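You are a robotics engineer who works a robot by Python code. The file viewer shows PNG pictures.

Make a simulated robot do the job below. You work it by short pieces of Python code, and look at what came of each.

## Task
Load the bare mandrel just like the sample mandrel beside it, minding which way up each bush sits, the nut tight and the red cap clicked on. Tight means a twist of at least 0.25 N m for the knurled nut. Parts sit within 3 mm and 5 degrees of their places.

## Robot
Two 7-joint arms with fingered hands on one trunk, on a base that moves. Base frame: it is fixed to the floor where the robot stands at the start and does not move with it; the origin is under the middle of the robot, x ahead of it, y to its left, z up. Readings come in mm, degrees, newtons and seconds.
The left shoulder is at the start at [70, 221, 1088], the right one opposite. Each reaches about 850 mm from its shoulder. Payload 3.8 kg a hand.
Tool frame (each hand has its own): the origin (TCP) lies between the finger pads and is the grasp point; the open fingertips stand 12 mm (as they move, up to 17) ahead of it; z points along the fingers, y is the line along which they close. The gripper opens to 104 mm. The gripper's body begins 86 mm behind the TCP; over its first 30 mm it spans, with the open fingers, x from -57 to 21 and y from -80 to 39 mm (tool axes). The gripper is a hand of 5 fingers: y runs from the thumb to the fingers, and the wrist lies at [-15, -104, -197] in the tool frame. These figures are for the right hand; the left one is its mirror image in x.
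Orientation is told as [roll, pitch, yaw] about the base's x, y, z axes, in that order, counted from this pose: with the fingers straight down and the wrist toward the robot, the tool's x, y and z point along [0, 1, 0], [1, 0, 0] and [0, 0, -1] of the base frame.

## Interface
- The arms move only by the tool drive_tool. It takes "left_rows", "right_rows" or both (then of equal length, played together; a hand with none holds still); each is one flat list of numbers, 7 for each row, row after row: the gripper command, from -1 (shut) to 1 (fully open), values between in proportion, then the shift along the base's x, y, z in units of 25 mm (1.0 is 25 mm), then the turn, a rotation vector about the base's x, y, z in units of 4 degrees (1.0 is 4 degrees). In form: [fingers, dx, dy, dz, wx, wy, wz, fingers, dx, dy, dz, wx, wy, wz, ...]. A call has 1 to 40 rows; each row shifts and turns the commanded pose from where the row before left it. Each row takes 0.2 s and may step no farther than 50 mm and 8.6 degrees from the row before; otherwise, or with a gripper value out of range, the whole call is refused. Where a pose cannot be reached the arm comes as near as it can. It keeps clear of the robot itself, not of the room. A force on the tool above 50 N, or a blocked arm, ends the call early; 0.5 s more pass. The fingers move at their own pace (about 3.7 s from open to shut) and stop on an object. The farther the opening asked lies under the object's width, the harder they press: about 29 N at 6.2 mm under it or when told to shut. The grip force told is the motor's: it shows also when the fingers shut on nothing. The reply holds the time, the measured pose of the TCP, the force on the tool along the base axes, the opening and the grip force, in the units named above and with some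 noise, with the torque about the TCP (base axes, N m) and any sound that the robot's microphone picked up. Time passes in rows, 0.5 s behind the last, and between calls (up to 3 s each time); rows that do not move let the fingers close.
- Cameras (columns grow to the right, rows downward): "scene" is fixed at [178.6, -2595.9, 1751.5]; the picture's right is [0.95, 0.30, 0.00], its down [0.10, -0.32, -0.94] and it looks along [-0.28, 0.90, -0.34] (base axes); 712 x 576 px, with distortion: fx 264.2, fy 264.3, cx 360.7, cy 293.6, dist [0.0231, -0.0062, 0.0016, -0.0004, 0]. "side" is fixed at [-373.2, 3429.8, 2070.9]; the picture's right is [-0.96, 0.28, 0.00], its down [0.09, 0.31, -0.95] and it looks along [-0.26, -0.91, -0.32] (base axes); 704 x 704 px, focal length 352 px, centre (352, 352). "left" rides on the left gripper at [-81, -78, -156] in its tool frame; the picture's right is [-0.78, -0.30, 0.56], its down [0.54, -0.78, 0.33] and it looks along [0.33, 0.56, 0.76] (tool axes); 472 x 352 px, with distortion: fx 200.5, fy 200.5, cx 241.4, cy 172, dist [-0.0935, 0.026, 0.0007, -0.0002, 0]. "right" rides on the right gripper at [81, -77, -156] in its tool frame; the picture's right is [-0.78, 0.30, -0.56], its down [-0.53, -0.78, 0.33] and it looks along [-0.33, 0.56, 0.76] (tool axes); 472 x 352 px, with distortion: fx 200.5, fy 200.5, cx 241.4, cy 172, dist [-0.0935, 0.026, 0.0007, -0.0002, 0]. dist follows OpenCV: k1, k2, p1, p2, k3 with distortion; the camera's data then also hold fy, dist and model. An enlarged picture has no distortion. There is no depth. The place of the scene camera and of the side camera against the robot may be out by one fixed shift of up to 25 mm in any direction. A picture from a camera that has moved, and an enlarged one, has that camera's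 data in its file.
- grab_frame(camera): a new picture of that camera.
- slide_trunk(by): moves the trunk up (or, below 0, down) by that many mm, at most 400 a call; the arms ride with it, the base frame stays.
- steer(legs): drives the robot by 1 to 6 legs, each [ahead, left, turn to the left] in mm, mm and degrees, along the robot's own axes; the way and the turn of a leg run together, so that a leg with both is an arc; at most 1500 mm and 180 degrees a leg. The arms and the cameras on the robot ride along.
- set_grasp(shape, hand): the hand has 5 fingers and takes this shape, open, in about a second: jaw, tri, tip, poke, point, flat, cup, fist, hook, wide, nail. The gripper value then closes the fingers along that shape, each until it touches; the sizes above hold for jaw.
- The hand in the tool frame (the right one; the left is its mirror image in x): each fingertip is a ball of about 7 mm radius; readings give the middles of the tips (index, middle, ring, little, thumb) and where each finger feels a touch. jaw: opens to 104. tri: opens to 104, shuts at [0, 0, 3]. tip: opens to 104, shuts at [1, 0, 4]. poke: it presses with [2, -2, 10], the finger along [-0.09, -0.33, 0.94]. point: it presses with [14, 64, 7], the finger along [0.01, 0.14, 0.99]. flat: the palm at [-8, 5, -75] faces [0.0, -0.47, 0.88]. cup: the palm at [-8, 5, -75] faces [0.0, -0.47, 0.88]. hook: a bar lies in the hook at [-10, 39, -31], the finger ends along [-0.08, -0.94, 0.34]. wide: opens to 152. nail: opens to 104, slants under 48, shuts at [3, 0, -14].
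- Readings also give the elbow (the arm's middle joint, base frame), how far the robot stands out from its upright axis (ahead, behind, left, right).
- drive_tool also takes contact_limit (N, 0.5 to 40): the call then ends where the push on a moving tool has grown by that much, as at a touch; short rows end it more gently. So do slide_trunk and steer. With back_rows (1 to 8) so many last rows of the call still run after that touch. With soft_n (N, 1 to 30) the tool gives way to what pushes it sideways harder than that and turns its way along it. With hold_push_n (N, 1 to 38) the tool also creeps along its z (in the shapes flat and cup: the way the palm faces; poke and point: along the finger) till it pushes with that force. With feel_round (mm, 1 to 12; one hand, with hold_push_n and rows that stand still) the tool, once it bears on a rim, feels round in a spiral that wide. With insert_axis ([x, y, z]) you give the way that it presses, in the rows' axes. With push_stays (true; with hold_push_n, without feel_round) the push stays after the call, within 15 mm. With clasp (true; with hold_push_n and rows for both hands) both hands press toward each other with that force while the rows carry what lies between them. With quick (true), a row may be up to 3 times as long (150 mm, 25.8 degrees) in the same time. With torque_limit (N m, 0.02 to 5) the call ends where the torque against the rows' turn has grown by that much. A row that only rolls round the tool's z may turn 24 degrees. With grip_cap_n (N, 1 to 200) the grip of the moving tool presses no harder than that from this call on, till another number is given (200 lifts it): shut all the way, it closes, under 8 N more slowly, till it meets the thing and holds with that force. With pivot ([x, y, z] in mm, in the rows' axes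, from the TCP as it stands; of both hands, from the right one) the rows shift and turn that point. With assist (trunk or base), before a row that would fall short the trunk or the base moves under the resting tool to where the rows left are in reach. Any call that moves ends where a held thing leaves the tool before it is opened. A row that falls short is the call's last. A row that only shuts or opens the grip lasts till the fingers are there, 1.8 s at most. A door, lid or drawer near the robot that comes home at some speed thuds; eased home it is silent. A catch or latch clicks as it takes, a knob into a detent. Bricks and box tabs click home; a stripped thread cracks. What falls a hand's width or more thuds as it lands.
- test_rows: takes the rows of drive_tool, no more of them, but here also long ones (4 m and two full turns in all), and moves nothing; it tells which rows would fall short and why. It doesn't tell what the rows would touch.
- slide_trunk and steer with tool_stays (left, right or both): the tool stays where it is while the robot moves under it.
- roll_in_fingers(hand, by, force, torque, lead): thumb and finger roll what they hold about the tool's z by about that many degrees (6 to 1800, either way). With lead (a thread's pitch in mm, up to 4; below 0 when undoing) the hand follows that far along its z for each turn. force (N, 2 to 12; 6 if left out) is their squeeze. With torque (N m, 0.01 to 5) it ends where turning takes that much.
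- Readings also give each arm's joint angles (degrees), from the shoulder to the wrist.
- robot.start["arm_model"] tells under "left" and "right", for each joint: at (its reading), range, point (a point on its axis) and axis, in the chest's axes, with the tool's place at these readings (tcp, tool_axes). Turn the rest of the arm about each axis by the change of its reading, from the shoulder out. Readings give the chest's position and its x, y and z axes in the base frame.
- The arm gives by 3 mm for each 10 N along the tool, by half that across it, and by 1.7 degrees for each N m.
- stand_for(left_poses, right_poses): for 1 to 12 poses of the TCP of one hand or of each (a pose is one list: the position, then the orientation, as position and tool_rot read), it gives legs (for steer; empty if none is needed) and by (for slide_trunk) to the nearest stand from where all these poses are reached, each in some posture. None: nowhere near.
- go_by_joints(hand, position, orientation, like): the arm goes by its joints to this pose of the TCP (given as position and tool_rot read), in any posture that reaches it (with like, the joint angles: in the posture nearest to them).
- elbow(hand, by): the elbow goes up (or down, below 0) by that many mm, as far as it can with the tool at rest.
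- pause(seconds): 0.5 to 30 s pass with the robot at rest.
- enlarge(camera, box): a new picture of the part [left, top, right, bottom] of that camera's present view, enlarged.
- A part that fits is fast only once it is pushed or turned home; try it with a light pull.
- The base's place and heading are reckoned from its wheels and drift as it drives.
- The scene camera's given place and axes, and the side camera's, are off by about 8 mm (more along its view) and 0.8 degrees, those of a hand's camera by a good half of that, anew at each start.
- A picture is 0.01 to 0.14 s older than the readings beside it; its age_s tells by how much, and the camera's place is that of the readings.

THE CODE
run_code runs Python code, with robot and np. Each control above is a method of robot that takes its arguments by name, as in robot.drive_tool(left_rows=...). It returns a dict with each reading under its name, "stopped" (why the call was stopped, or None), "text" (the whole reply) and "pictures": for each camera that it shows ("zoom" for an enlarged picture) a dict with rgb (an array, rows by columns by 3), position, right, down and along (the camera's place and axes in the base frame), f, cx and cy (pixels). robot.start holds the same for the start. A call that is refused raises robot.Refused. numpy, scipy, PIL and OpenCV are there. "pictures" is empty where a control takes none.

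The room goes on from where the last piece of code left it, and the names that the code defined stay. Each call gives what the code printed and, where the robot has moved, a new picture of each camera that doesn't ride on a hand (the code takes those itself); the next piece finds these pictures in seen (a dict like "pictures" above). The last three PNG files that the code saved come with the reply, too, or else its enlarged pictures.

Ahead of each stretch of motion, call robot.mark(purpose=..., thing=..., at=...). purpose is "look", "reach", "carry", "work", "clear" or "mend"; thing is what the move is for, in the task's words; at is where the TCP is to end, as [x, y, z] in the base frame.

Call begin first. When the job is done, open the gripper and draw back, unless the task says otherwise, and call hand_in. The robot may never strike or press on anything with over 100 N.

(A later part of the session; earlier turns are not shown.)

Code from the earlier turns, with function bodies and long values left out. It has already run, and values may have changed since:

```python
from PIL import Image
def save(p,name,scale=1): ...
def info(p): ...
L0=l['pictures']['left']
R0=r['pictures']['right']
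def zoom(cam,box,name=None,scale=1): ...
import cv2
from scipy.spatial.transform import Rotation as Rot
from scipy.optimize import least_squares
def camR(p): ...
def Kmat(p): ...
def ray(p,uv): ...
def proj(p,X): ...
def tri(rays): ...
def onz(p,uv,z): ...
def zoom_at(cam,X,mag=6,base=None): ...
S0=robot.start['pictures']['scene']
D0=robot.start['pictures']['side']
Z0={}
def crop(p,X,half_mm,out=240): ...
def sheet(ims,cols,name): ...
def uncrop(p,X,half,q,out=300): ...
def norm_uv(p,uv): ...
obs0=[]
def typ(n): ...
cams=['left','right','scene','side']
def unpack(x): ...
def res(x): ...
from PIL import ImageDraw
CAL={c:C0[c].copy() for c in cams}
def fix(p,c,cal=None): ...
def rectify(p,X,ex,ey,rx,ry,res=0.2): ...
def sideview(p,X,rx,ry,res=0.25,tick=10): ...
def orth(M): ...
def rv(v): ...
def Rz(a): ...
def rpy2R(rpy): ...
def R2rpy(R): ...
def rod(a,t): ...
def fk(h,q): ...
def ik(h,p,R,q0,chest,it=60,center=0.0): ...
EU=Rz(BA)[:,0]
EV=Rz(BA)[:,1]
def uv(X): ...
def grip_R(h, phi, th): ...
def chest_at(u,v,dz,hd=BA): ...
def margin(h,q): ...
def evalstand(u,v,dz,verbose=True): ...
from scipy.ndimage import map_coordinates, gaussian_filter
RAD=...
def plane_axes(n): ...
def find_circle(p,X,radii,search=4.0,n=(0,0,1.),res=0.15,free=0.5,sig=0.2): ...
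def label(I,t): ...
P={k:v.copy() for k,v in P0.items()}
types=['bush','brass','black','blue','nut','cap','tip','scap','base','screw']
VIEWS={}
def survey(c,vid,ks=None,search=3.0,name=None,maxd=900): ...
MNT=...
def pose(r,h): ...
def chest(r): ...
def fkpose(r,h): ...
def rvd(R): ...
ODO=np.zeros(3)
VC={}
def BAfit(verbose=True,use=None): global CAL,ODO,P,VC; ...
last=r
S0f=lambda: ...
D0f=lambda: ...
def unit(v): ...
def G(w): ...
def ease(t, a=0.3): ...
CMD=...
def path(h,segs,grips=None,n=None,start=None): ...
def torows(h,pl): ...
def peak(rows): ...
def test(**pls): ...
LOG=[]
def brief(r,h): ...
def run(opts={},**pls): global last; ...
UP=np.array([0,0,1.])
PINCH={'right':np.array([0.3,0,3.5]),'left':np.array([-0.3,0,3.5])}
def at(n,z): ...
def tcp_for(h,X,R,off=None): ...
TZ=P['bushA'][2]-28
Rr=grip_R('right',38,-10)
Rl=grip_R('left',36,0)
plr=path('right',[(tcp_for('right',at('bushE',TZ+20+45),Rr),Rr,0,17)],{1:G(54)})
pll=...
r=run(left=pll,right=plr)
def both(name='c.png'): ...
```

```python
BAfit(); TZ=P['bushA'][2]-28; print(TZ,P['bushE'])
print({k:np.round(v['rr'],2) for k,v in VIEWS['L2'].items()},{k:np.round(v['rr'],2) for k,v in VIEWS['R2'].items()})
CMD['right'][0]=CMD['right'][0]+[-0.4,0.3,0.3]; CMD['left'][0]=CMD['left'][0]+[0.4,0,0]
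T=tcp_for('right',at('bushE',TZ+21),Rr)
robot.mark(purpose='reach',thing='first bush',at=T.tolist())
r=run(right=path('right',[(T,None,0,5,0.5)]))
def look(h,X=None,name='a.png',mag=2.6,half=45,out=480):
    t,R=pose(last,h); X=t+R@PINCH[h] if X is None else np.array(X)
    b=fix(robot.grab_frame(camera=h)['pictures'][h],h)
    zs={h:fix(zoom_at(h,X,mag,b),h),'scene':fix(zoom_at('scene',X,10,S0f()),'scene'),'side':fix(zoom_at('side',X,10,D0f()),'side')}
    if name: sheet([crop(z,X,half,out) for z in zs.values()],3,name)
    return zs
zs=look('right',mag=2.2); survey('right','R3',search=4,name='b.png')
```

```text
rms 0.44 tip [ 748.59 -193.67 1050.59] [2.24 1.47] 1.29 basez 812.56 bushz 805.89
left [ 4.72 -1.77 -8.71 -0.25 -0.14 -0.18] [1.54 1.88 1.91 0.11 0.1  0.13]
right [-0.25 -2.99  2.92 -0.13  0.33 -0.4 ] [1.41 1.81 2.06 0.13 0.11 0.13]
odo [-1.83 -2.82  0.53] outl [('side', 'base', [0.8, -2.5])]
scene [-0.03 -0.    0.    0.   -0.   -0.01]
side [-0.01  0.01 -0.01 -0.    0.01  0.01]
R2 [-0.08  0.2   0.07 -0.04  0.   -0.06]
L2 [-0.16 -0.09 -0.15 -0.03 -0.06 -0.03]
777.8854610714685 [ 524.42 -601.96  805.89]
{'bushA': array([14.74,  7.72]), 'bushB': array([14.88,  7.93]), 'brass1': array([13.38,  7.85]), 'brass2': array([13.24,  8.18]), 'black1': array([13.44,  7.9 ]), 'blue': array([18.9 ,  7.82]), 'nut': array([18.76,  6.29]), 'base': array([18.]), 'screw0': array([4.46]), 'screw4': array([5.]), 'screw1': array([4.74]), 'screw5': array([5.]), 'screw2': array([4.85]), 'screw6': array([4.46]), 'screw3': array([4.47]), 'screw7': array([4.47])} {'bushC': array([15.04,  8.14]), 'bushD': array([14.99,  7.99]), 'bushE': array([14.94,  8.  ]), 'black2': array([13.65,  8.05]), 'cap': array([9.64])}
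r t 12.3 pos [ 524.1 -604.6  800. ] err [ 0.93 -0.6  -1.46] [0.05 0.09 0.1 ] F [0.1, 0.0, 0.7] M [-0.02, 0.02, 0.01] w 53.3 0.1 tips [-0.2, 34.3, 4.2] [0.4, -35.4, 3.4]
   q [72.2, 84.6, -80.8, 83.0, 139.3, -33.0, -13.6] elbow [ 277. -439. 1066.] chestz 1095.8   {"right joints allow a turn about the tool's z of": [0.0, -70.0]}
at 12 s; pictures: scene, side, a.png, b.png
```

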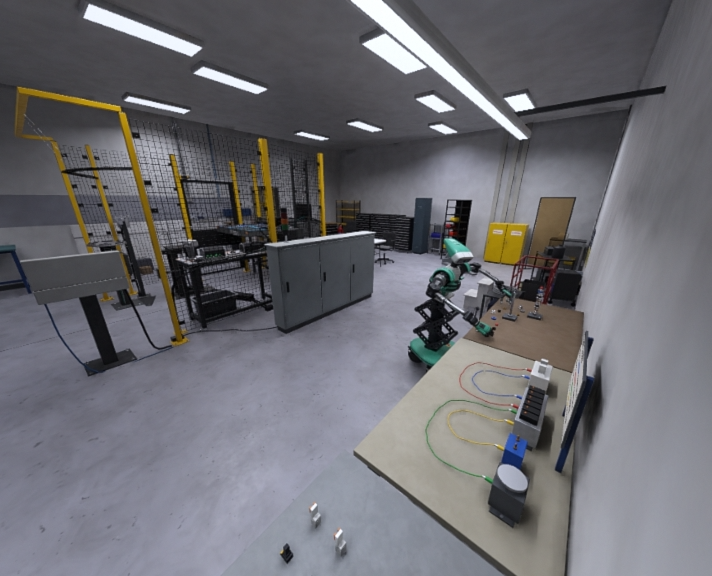

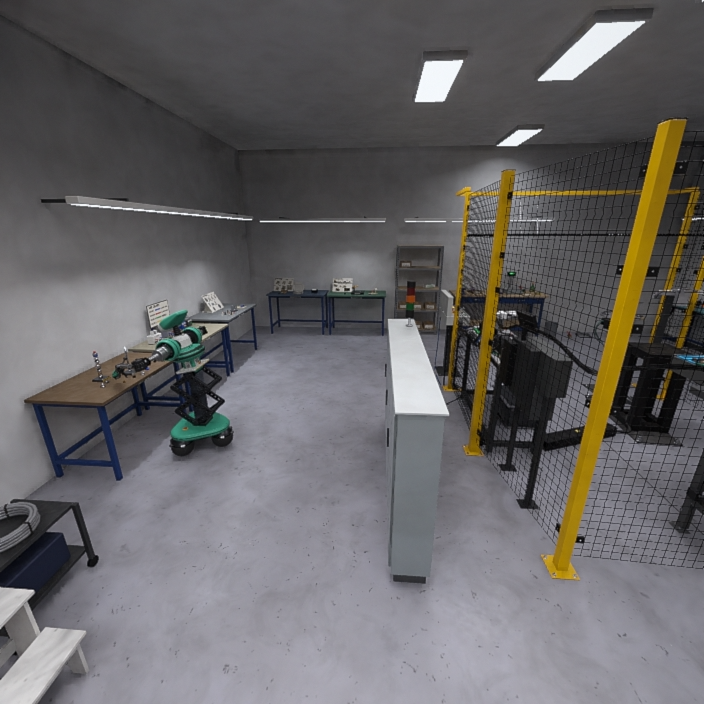

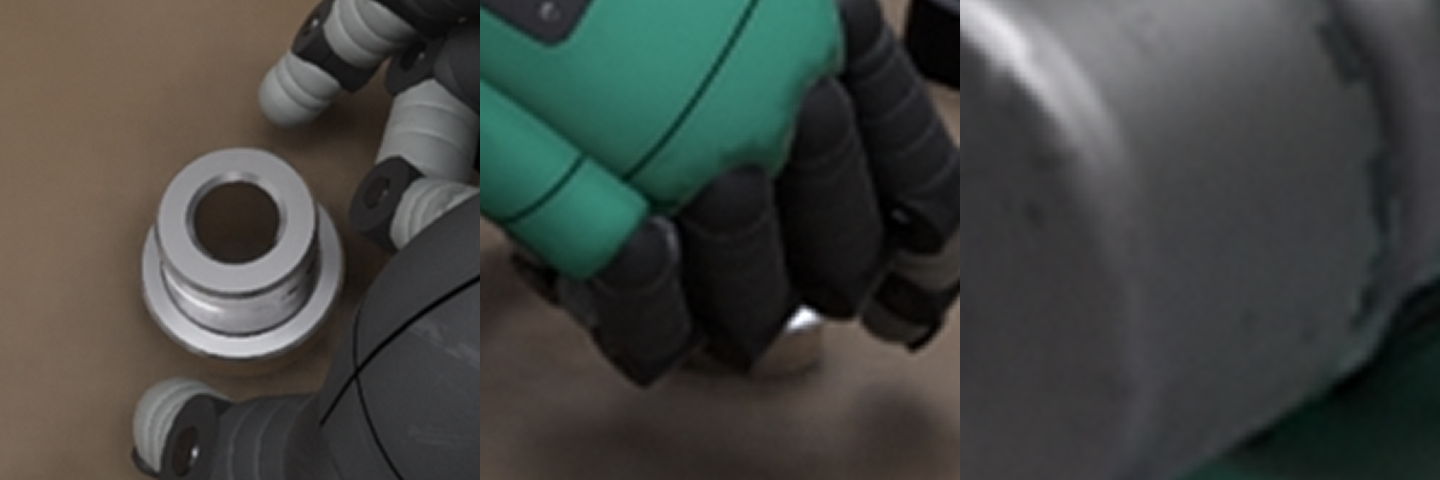

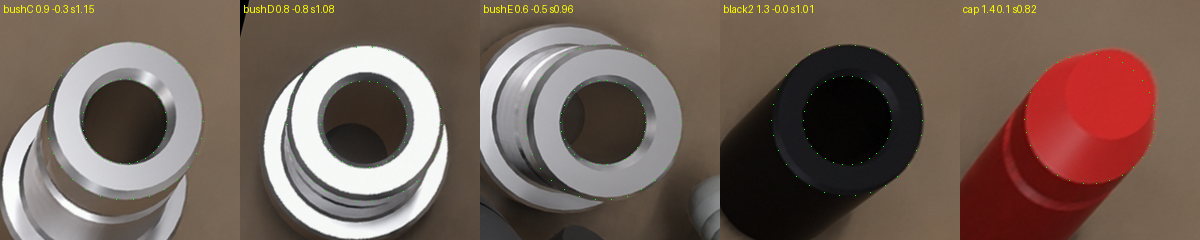

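```python
def overlay_tips(h,z,r=None,k=2.5,extra=()):
    r=r or last; t,R=pose(r,h); I=Image.fromarray(z['rgb']).resize((int(z['rgb'].shape[1]*k),int(z['rgb'].shape[0]*k)),Image.BICUBIC); d=ImageDraw.Draw(I)
    for i in(0,4):
        c=t+R@np.array(r[h+'_fingertips'][i]); ex,ey=plane_axes(c-z['position'])
        for q in proj(z,[c+7*(np.cos(a)*ex+np.sin(a)*ey) for a in np.linspace(0,6.28,40)]+[c]):
            q=(q+.5)*k; d.ellipse([q[0]-1,q[1]-1,q[0]+1,q[1]+1],fill=(255,0,0))
    for X in extra:
        q=(proj(z,X)[0]+.5)*k; d.ellipse([q[0]-2,q[1]-2,q[0]+2,q[1]+2],fill=(0,255,0))
    return I
overlay_tips('right',zs['right'],k=2).save('a.png')
zl=look('left',name=None,mag=2.2); overlay_tips('left',zl['left'],k=2).save('b.png')
```

```text
at 12 s; pictures: a.png, b.png
```

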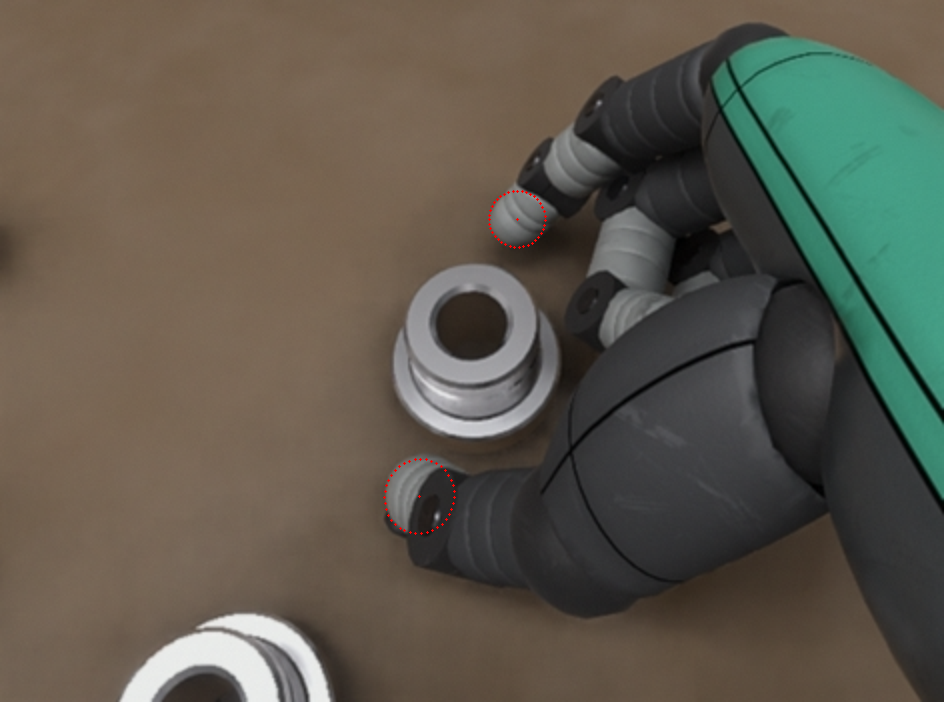

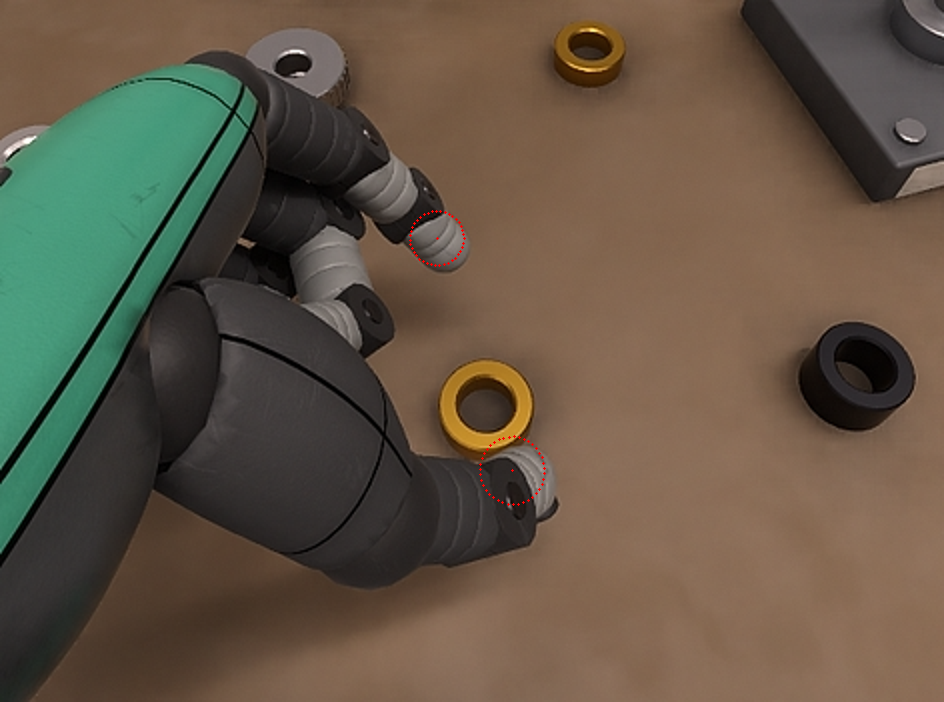

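```python
TIPOBS=[]
def addtip(h,z,r,i,px,k=2): TIPOBS.append((h,np.array(r[h+'_fingertips'][i],float),norm_uv(z,np.array(px)/k-.5)))
addtip('right',zs['right'],last,0,(518,219)); addtip('right',zs['right'],last,4,(422,493)); addtip('left',zl['left'],last,0,(441,243)); addtip('left',zl['left'],last,4,(519,481))
MS={'left':[],'right':[]}
def msample(h,r_,p):
    t,R=pose(r_,h); MS[h].append(np.r_[R.T@(p['position']-t),rvd(R.T@camR(p)@MNT[h][1].T)])
for h,r_,p in[('left',robot.start,L0),('right',robot.start,R0)]: msample(h,r_,p)
MS['left'].append(np.array([-80.26,-78.14,-156.14,.07,.03,-.22])); MS['right'].append(np.array([81.07,-76.53,-155.19,.09,-.25,.02]))
def ms_now():
    for h in MS: msample(h,last,robot.grab_frame(camera=h)['pictures'][h])
ms_now()
def mount(h):
    m=np.mean(MS[h],0); return MNT[h][0]+np.clip(m[:3]-MNT[h][0],-.5,.5)*0.7,rv(np.radians(m[3:]))@MNT[h][1]
def shut(h,cap=12,g=-1.0,n=1):
    p,R,_=CMD[h]; r=run({'grip_cap_n':cap},**{h:[(p,R,g)]*n}); return r
zs_before=zs
r=shut('right',12); print(r['text']); ms_now()
zs=look('right',mag=2.2,name=None); overlay_tips('right',zs['right'],k=2).save('a.png')
```

```text
r t 14.2 pos [ 524.1 -604.5  799.7] err [ 0.93 -0.5  -1.76] [0.05 0.09 0.1 ] F [0.6, 0.3, -0.3] M [0.0, -0.04, 0.0] w 23.6 12.2 tips [1.1, 18.7, 4.0] [0.5, -19.9, 3.4]
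   q [72.2, 84.6, -80.9, 83.1, 139.2, -32.9, -13.5] elbow [ 277. -439. 1066.] chestz 1095.7   {'left_mean force': [-0.02, 0.17, -0.12], 'right_mean force': [0.13, -0.08, 0.29], 'right_touch': [[0.4, 15.6, 5.3], None, None, None, [0.3, -15.0, 2.4]], "right joints allow a turn about the tool's z of": [0.0, -70.0]}
clock: 14.2
left_position: [747.3, 27.3, 834.4]
left_tool_rot: [-35.8, -0.2, -21.6]
left_wrist_force: [0.5, -0.6, 0.6]
left_mean force: [-0.02, 0.17, -0.12]
left_moment: [0.02, 0.02, 0.02]
left_gripper_width: 48.4
left_grip_force: 0.0
left_shape: tip
left_fingertips: [[0.3, 31.1, 3.8], [9.5, -3.0, -47.3], [24.9, -7.1, -55.1], [36.9, -8.4, -62.0], [0.1, -31.6, 3.0]]
left_joint angles: [71.1, 83.8, -75.1, 115.2, 88.1, -27.6, 39.8]
left_elbow: [487.5, 426.6, 1067.5]
right_position: [524.1, -604.5, 799.7]
right_tool_rot: [38.0, 0.1, -31.3]
right_wrist_force: [0.6, 0.3, -0.3]
right_mean force: [0.13, -0.08, 0.29]
right_moment: [0.0, -0.04, 0.0]
right_gripper_width: 23.6
right_grip_force: 12.2
right_shape: tip
right_fingertips: [[1.1, 18.7, 4.0], [-9.2, -2.3, -51.6], [-24.4, -7.9, -60.2], [-36.7, -7.6, -66.8], [0.5, -19.9, 3.4]]
right_touch: [[0.4, 15.6, 5.3], -, -, -, [0.3, -15.0, 2.4]]
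right_joint angles: [72.2, 84.6, -80.9, 83.1, 139.2, -32.9, -13.5]
right_elbow: [97.8, -510.3, 1065.7]
right joints allow a turn about the tool's z of: [0.0, -70.0]
trunk travel left (down, up): [-173.0, 284.0]
robot x, y, heading: [180.4, 5.4, -22.7]
stands out: [594.0, 359.0, 574.0, 610.0]
chest position: [206.6, -7.2, 1095.7]
chest axes: [[0.9043, -0.3717, -0.2101], [0.3802, 0.9249, 0.0001], [0.1943, -0.08, 0.9777]]
at 14 s; pictures: scene, side, a.png
```

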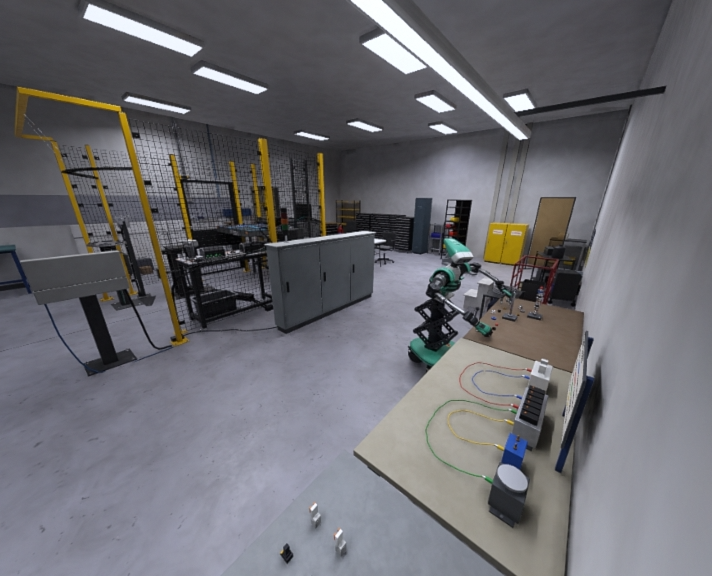

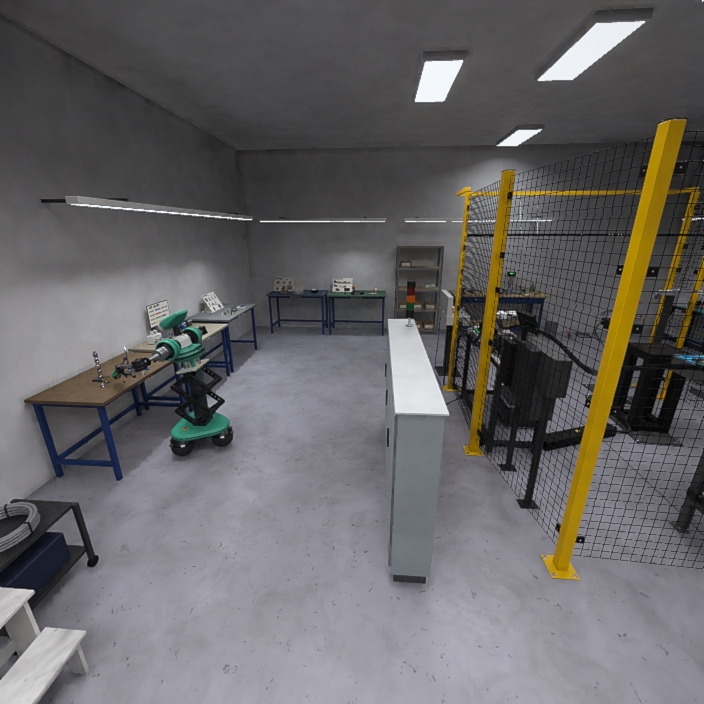

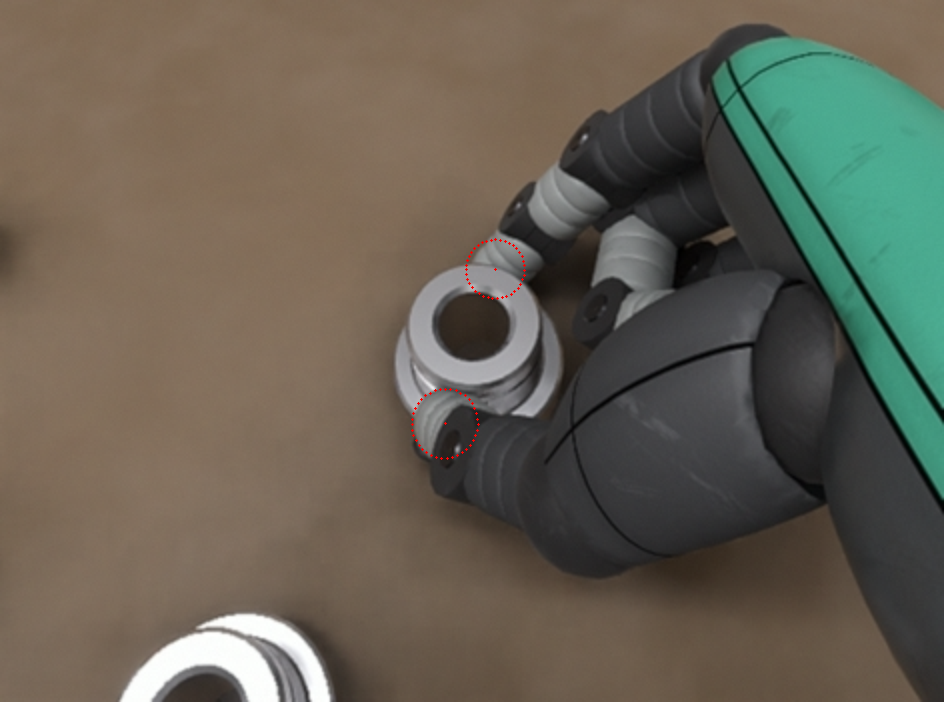

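```python
# profiles: closed polygons (radius, height from the top face)
PROF={'bush':[(8,-1.3),(9.3,0),(14.3,0),(15,-0.7),(15,-18),(19.3,-18),(20,-18.7),(20,-27.3),(19.3,-28),(9.3,-28),(8,-26.7)],
'brass':[(8,-1.0),(9,0),(13,0),(13.5,-.5),(13.5,-9.5),(13,-10),(9,-10),(8,-9)],
'black':[(8,-1.0),(9,0),(13,0),(13.5,-.5),(13.5,-16.5),(13,-17),(9,-17),(8,-16)],
'blue':[(8,-1.0),(9,0),(18.4,0),(19,-.6),(19,-11.4),(18.4,-12),(9,-12),(8,-11)],
'tip':[(0,0),(4.9,0),(5.9,-1),(5.9,-35),(7.5,-36.6),(7.5,-238),(0,-238)]}
from matplotlib.path import Path as MPath
```

```text
Traceback (most recent call last):
  File "code20", line 8, in <module>
    from matplotlib.path import Path as MPath
ModuleNotFoundError: No module named 'matplotlib'
at 14 s; pictures: none, as the robot has not moved
```

```python
_MASK={}
def profmask(kind):
    key=(kind,tuple(PROF[kind]))
    if key not in _MASK:
        pr=np.array(PROF[kind],float); M=np.zeros((int(-pr[:,1].min()*10)+21,260),np.uint8)
        cv2.fillPoly(M,[np.round(np.c_[pr[:,0]*10,-pr[:,1]*10+10]).astype(np.int32)],1); M=cv2.erode(M,np.ones((3,3),np.uint8),borderType=cv2.BORDER_REPLICATE); _MASK[key]=M
    return _MASK[key]
def model_pts(kind,X,n,cam,occl=()):
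    """visible edge samples in the part's own frame: points and tangents"""
    ex,ey=plane_axes(n); B=np.c_[ex,ey,unit(n)]; c=(cam-X)@B; pts=[];tan=[]; pr=PROF[kind]
    for r,z in pr:
        if r<=0: continue
        a=np.linspace(0,2*np.pi,int(4*r)+20,endpoint=False); pts.append(np.c_[r*np.cos(a),r*np.sin(a),0*a+z]); tan.append(np.c_[-np.sin(a),np.cos(a),0*a])
    for (r,z),(r2,z2) in zip(pr[:-1],pr[1:]):
        D=np.hypot(*c[:2])
        if r==r2 and z2<z-3 and D>r*1.5:
            for s in(1,-1):
                a=np.arctan2(c[1],c[0])+s*np.arccos(r/D); zz=np.arange(z-1,z2+.5,-1.0 if z-z2<50 else -3.0)
                pts.append(np.c_[0*zz+r*np.cos(a),0*zz+r*np.sin(a),zz]); tan.append(np.c_[0*zz,0*zz,0*zz+1])
    pts=np.vstack(pts); tan=np.vstack(tan); M=profmask(kind)
    d=c-pts; d/=np.linalg.norm(d,axis=1)[:,None]; S=pts[:,None]+np.r_[np.arange(.3,4,.2),np.arange(4,50,1.)][None,:,None]*d[:,None]
    ri=np.clip(np.round(np.hypot(S[...,0],S[...,1])*10).astype(int),0,259); zi=np.clip(np.round(-S[...,2]*10+10).astype(int),0,len(M)-1)
    vis=~M[zi,ri].any(1)
    for cc,rr in occl:
        o=(cc-X)@B-pts; t=np.maximum((o*d).sum(1),0); vis&=np.linalg.norm(o-t[:,None]*d,axis=1)>rr
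    return pts[vis],tan[vis],B
def fit_part(kind,views,X,n,sig=(5,5,5,3,3),occl=(),rng=(2.0,1.2,0.7,0.45,0.45),draw=None,k=2):
    X0=np.array(X,float); n0=unit(n); x=np.zeros(5); e1,e2=plane_axes(n0); sig=np.array(sig,float)
    grads=[]
    for p in views:
        g=np.sqrt(p['rgb'].astype(float)+8); s=max(0.8,p['f']/(6*(264 if p['rgb'].shape[1]==712 else 352 if p['rgb'].shape[1]==704 else 200))*0.7)
        grads.append([np.stack([gaussian_filter(g[...,c],s,order=o) for c in range(3)],-1).astype(np.float32) for o in((0,1),(1,0))])
    for it,rg in enumerate(rng):
        Rm=rv(np.radians(x[3]*e1+x[4]*e2)); Xc=X0+x[:3]; nc=Rm@n0; A=[];b=[];W=[]; vis=[]
        for p,(gx,gy) in zip(views,grads):
            pts,tan,B=model_pts(kind,Xc,nc,p['position'],occl); Pw=Xc+pts@B.T
            if len(Pw)==0: vis.append((np.zeros((0,2)),np.zeros(0))); continue
            u=proj(p,Pw); t=proj(p,Pw+0.1*tan@B.T)-u; t/=np.linalg.norm(t,axis=1)[:,None]; nn=np.c_[-t[:,1],t[:,0]]
            ppm=p['f']/((Xc-p['position'])@p['along']); w=max(rg*ppm,1.5); ss=np.linspace(-w,w,31)
            U=(u[:,None]+ss[None,:,None]*nn[:,None]).astype(np.float32)
            GX=cv2.remap(gx,U[...,0],U[...,1],cv2.INTER_CUBIC); GY=cv2.remap(gy,U[...,0],U[...,1],cv2.INTER_CUBIC)
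            m=np.linalg.norm(GX*nn[:,0,None,None]+GY*nn[:,1,None,None],axis=-1)-np.linalg.norm(GX*t[:,0,None,None]+GY*t[:,1,None,None],axis=-1)
            pk=np.zeros_like(m); pk[:,1:-1]=np.where((m[:,1:-1]>=m[:,2:])&(m[:,1:-1]>=m[:,:-2]),m[:,1:-1],0)
            j=(pk*np.exp(-.5*(ss/w)**2*1.5)).argmax(1); st=pk[np.arange(len(j)),j]; ww=np.clip((st-0.1)/0.5,0,1)
            J=[(proj(p,Pw+dv)-u) for dv in(np.array([.1,0,0]),np.array([0,.1,0]),np.array([0,0,.1]),np.cross(np.radians(.1)*e1,Pw-Xc),np.cross(np.radians(.1)*e2,Pw-Xc))]
            A.append(np.stack([(jj*nn).sum(1)*10 for jj in J],1)/ppm); b.append(ss[j]/ppm); W.append(ww*min(1,ppm/2.5)); vis.append((u,ww))
        A=np.vstack(A);b=np.concatenate(b);W=np.concatenate(W); dx=np.zeros(5)
        for _ in range(8):
            w=W/(1+((b-A@dx)/(0.35*rg))**2)/0.5**2; H=A.T@(A*w[:,None])+np.diag(1/sig**2); dx=np.linalg.solve(H,A.T@(w*b)-x/sig**2)
        x+=dx
    rms=np.sqrt((W*(b-A@dx)**2).sum()/W.sum()); nc=rv(np.radians(x[3]*e1+x[4]*e2))@n0
    if draw is not None:
        for p,(u,ww) in zip(views,vis):
            c=X0+x[:3]+nc*max(min(z for _,z in PROF[kind]),-30)/2; half=32; out=440; I=crop(p,c,half,out); d=ImageDraw.Draw(I)
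            u0=proj(p,c)[0]; hh=half*p['f']/((c-p['position'])@p['along'])
            for q,w_ in zip(u,ww): d.point(tuple((q-u0+hh)*out/2/hh),fill=(0,255,0) if w_>0.2 else (255,0,0))
            draw.append(I)
    return dict(X=X0+x[:3],n=nc,sd=np.sqrt(np.diag(np.linalg.inv(H))),rms=rms,w=W.sum())
def fing_occl(h,r=None):
    r=r or last; t,R=pose(r,h); o=[]; s=1 if h=='right' else -1
    f=np.array(r[h+'_fingertips'][0]); th=np.array(r[h+'_fingertips'][4])
    for k in range(0,40,5): o.append((t+R@(f+k*unit([0,.45,-1])),8+k*.05)); o.append((t+R@(th+k*unit([0,-.6,-1])),8.5+k*.1))
    return o
def tiltdeg(n): return np.degrees(np.arcsin(np.array([n@EU,n@EV])))
for z in(zs_before,zs):
    dr=[]; f=fit_part('bush',[z['right']],P['bushE'],UP,occl=fing_occl('right'),draw=dr); print(f['X']-P['bushE'],tiltdeg(f['n']),f['sd'],f['rms'])
bl=fix(robot.grab_frame(camera='left')['pictures']['left'],'left')
for k in['bushB','brass2','black1','blue','brass1']:
    z=fix(zoom_at('left',P[k],4,bl),'left'); f=fit_part(typ(k),[z],P[k],UP,occl=fing_occl('left'),draw=dr); print(k,f['X']-P[k],tiltdeg(f['n']),f['sd'],f['rms'])
sheet(dr,3,'a.png')
```

```text
[ 1.75 -0.58 -0.43] [1.05 0.42] [0.21 0.07 0.46 0.3  0.47] 0.25078783894758333
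[ 1.52 -0.94 -0.82] [0.94 0.37] [0.22 0.07 0.48 0.31 0.47] 0.24471320203292385
bushB [-0.51 -1.34 -0.24] [ 0.34 -0.72] [0.09 0.31 0.34 0.29 0.21] 0.18673704108363137
brass2 [ 0.89 -1.07 -1.8 ] [0.94 0.09] [0.26 0.21 0.86 0.72 0.78] 0.15829129068866446
black1 [-0.07 -0.83 -0.29] [ 0.24 -0.29] [0.05 0.39 0.61 0.37 0.39] 0.1479059441217973
blue [-0.42 -0.47  0.45] [0.03 0.09] [0.15 0.74 0.52 0.24 0.24] 0.14048338277173014
brass1 [ 0.36 -1.08 -0.28] [ 0.57 -0.39] [0.57 0.67 0.89 0.47 0.49] 0.1577038654181274
at 14 s; pictures: a.png
```

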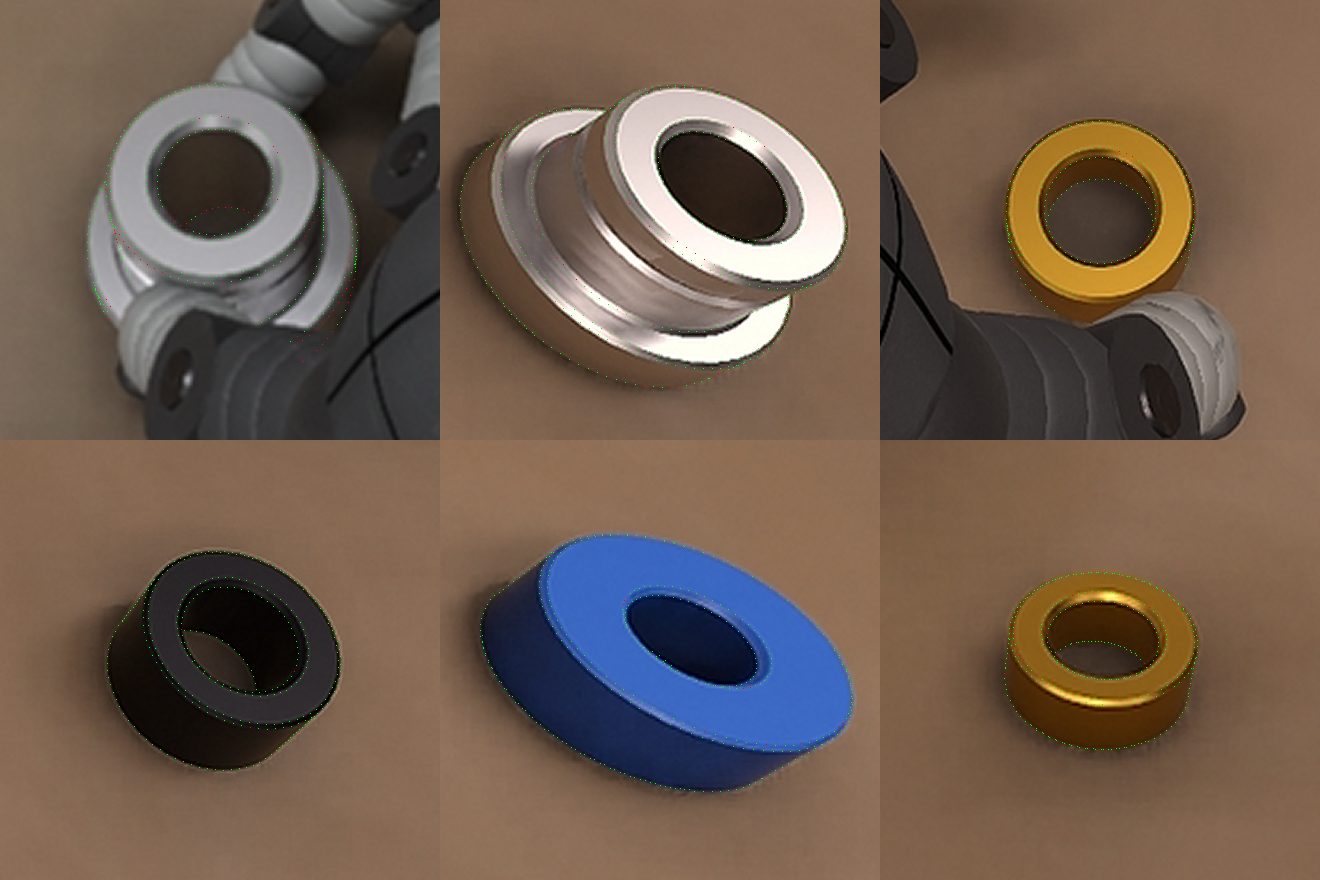

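```python
import inspect
def BAfit(verbose=True,use=None):
    global P,CAL,ODO,VC,TZ
    ob=[o for v in VIEWS if (use is None or v in use) for o in VIEWS[v].values() if o['s']>0.5]
    nm=[n for n in P if n!='base']; vids=sorted({o['vid'] for o in ob})
    ki=np.array([nm.index('tip' if o['k']=='base' else o['k']) for o in ob]); ti=np.array([types.index(typ(o['k'])) for o in ob]); ci=np.array([cams.index(o['c']) for o in ob]); vi=np.array([vids.index(o['vid']) for o in ob])
    N=np.array([o['n'] for o in ob]); pos=np.array([o['pos'] for o in ob]); R=np.array([o['R'] for o in ob]); old=np.array([o['vid'] in('L0','R0') for o in ob])
    dist=np.array([np.linalg.norm(P[o['k']]-o['pos']) for o in ob]); sg=np.where(ci<2,0.2+0.0003*dist,0.7)
    a=2*len(nm); b=a+len(types); c_=b+24; d_=c_+3
    z0=[P[[n for n in P if typ(n)==t][0]][2] for t in types]
    x0=np.r_[np.concatenate([P[n][:2] for n in nm]),z0,np.concatenate([CAL[c] for c in cams]),ODO,np.concatenate([VC.get(v,np.zeros(6)) for v in vids])]
    tc=np.array([cams.index(h) for h,_,_ in TIPOBS]); tX=np.array([(X-mount(h)[0])@mount(h)[1] for h,X,_ in TIPOBS]); tN=np.array([n for _,_,n in TIPOBS])
    def rs(x):
        X=np.c_[x[:a].reshape(-1,2)[ki],x[a:b][ti]]; C=x[b:c_].reshape(4,6); od=x[c_:d_]; V=x[d_:].reshape(-1,6)
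        X=np.where(old[:,None],X@Rz(od[2]).T+[od[0],od[1],0],X)
        D=C[ci]+V[vi]; Xc=np.einsum('ni,nij->nj',X-pos,R)-D[:,:3]; Xc=Rot.from_rotvec(np.radians(D[:,3:])).inv().apply(Xc)
        e=(Xc[:,:2]-N*Xc[:,2:])/sg[:,None]; e=e/(1+(e/3)**2)**.25
        Y=Rot.from_rotvec(np.radians(C[tc,3:])).inv().apply(tX-C[tc,:3]); et=(Y[:,:2]-tN*Y[:,2:])/0.7
        return np.r_[e.ravel(),et.ravel(),(C[:2]/[3,3,5,.4,.4,.4]).ravel(),(C[2:]/[20,20,20,1,1,1]).ravel(),od/[6,6,.6],(V/[.7,.7,.7,.11,.11,.11]).ravel(),(x[:b]-x0[:b])/100]
    s=least_squares(rs,x0); x=s.x; sd=np.sqrt(np.diag(np.linalg.inv(s.jac.T@s.jac)))
    for i,n in enumerate(nm): P[n]=np.r_[x[2*i:2*i+2],x[a+types.index(typ(n))]]
    P['base']=np.r_[P['tip'][:2],x[a+types.index('base')]]
    for i,c in enumerate(cams): CAL[c]=x[b+6*i:b+6*i+6]
    ODO=x[c_:d_]; VC={v:x[d_+6*i:d_+6*i+6] for i,v in enumerate(vids)}; TZ=P['bushA'][2]-27.6
    e=s.fun[:2*len(ob)].reshape(-1,2); it=nm.index('tip')
    print('rms %.2f'%np.sqrt((e**2).mean()),'tip',P['tip'],sd[2*it:2*it+2],sd[a+types.index('tip')].round(2),'basez %.2f TZ %.2f'%(P['base'][2],TZ))
    if verbose:
        for i,c in enumerate(cams[:2]): print(c,CAL[c],sd[b+6*i:b+6*i+6])
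        print('outl',[(o['vid'],o['k'],ee.round(1).tolist()) for o,ee in zip(ob,e) if np.abs(ee).max()>2.2],'tips',s.fun[2*len(ob):2*len(ob)+2*len(tc)])
        for v in list(VIEWS)[-3:]:
            if v in VC: print(v,VC[v])
BAfit()
def toolcam(h,z):
    # the enlarged picture as a camera in the tool frame
    t,R=mount(h); q=dict(z); q['position']=t; q['right'],q['down'],q['along']=R.T; return fix(q,h)
def inhand(h,kind,X,n,draw=None,sig=(3,3,3,4,4),z=None):
    if z is None:
        t,R=pose(last,h); b=fix(robot.grab_frame(camera=h)['pictures'][h],h); z=zoom_at(h,t+R@PINCH[h],3.6,b)
    rr=dict(last); rr[h+'_position']=[0,0,0]; rr[h+'_tool_rot']=R2rpy(np.eye(3))
    f=fit_part(kind,[toolcam(h,z)],X,n,sig,occl=fing_occl(h,rr),draw=draw); s=1 if h=='right' else -1
    print('in hand',f['X'],'phi %.2f side %.2f'%(np.degrees(np.arctan2(s*f['n'][0],-f['n'][2])),np.degrees(np.arcsin(f['n'][1]))),'rms %.2f'%f['rms']); return f
t,R=pose(last,'right'); H0=inhand('right','bush',R.T@(P['bushE']-t),R.T@UP); print(R.T@(P['bushE']-t))
ONB=set(P)-{'bushE'}
Rp=grip_R('right',38,10); top=H0['X']
T=at('tip',P['tip'][2]+28+18)-Rp@top-45*EV
p0=CMD['right'][0]
pl=path('right',[(np.r_[p0[:2],T[2]],None,0,14),(T,Rp,1.5,18)])
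test(right=pl)
robot.mark(purpose='carry',thing='first bush, flange down, onto the bare mandrel',at=(at('tip',P['base'][2]+28)-Rp@top).tolist())
r=run(right=pl); ms_now()
dr=[]; H1=inhand('right','bush',H0['X'],H0['n'],dr)
survey('right','R4',ks=[k for k in P if k in ONB],search=4,name='b.png'); both()
```

```text
rms 0.47 tip [ 749.84 -193.84 1051.01] [0.78 0.6 ] 1.04 basez 812.85 TZ 778.39
left [ 3.62 -2.76 -8.29 -0.22 -0.13 -0.13] [0.55 0.56 1.04 0.09 0.09 0.09]
right [-0.53 -3.58  2.59 -0.16  0.4  -0.36] [0.56 0.6  1.19 0.11 0.1  0.1 ]
outl [('side', 'base', [0.9, -2.6])] tips [ 0.09 -0.4  -0.22  0.58  0.04  0.69 -0.51 -0.94]
R2 [ 0.1  -0.03  0.32 -0.01 -0.01 -0.06]
L2 [-0.04 -0.15 -0.12 -0.04 -0.05 -0.04]
R3 [-0.29  0.39  0.01 -0.05  0.04 -0.04]
in hand [ 5.48  0.3  -3.11] phi 38.26 side 1.03 rms 0.15
[ 5.79 -0.36 -3.46]
right 18 peak [50.6  1.9]
every row is in reach
right fingertips at the last pose, as now bent (base frame): [[752.0, -240.0, 1089.0], [722.0, -277.0, 1127.0], [713.0, -293.0, 1123.0], [711.0, -305.0, 1121.0], [713.0, -233.0, 1089.0]]
Traceback (most recent call last):
  File "code22", line 51, in <module>
    r=run(right=pl); ms_now()
  File "code15", line 46, in run
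    r=robot.drive_tool(**a,**opts); last=r; LOG.append({k:v for k,v in r.items() if k!='pictures'})
Refused: row 8 steps farther than a row can; nothing moved
at 14 s; pictures: scene, side, 226_zoom.png
```

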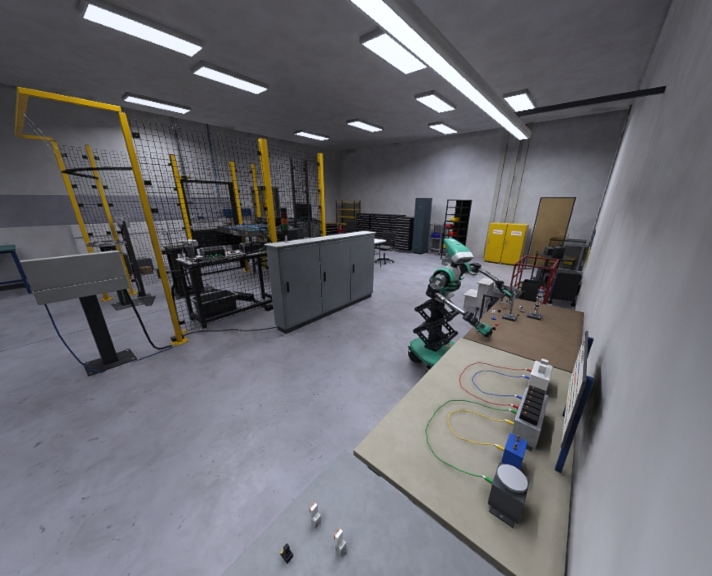

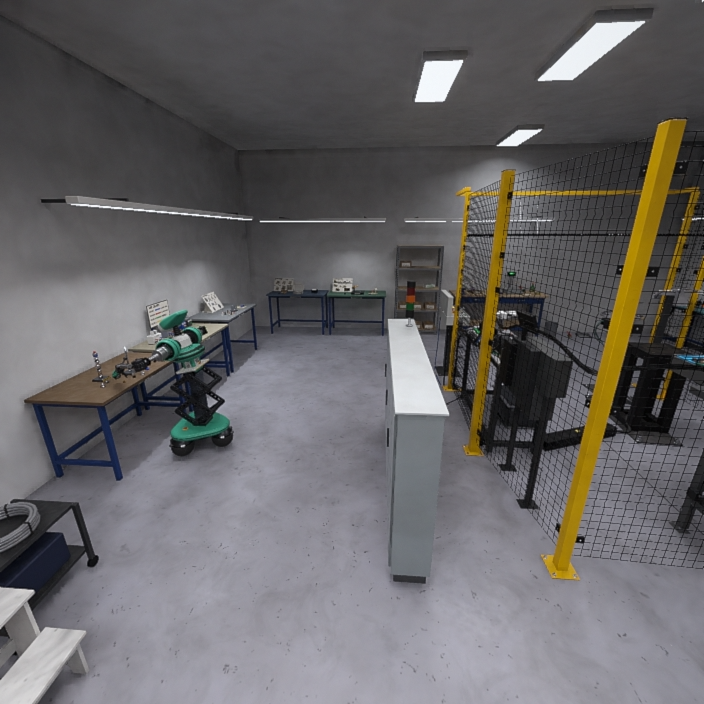

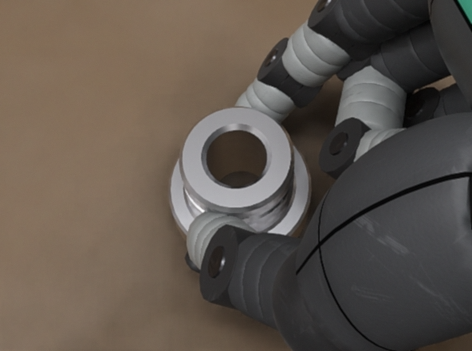

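```python
def auto(h,segs,grips=None,vmax=44,wmax=7.5):
    k=1.0
    while True:
        sg=[(s[0],s[1],s[2]*k,s[3]*k)+tuple(s[4:]) for s in segs]
        pl=path(h,sg,{max(1,int(round(i*k))):g for i,g in (grips or {}).items()}); v,w=peak(torows(h,pl))
        if v<=vmax and w<=wmax: return pl
        k*=1.04
pl=auto('right',[(np.r_[p0[:2],T[2]],None,0,14),(T,Rp,1.5,18)])
robot.mark(purpose='carry',thing='first bush, flange down, onto the bare mandrel',at=(at('tip',P['base'][2]+28)-Rp@top).tolist())
r=run(right=pl); ms_now()
dr=[]; H1=inhand('right','bush',H0['X'],H0['n'],dr)
survey('right','R4',ks=[k for k in P if k in ONB],search=4,name='b.png'); both()
```

```text
r t 18.8 pos [ 733.  -239.2 1092.1] err [ 0.35 -1.16  0.91] [-0.1   0.02 -0.  ] F [-0.2, -1.2, -1.1] M [-0.01, 0.01, -0.02] w 22.4 11.9 tips [1.1, 18.7, 4.0] [1.1, -20.2, 2.6]
   q [109.2, 39.7, -74.9, 88.9, 94.8, -58.6, 53.0] elbow [ 467. -323. 1125.] chestz 1095.7   {'right_touch': [[1.8, 15.4, 5.7], None, None, None, [0.7, -14.7, 2.8]], "right joints allow a turn about the tool's z of": [100.0, -100.0]}
in hand [ 5.81  0.23 -2.68] phi 37.78 side 0.85 rms 0.15
at 19 s; pictures: scene, side, b.png, c.png
```

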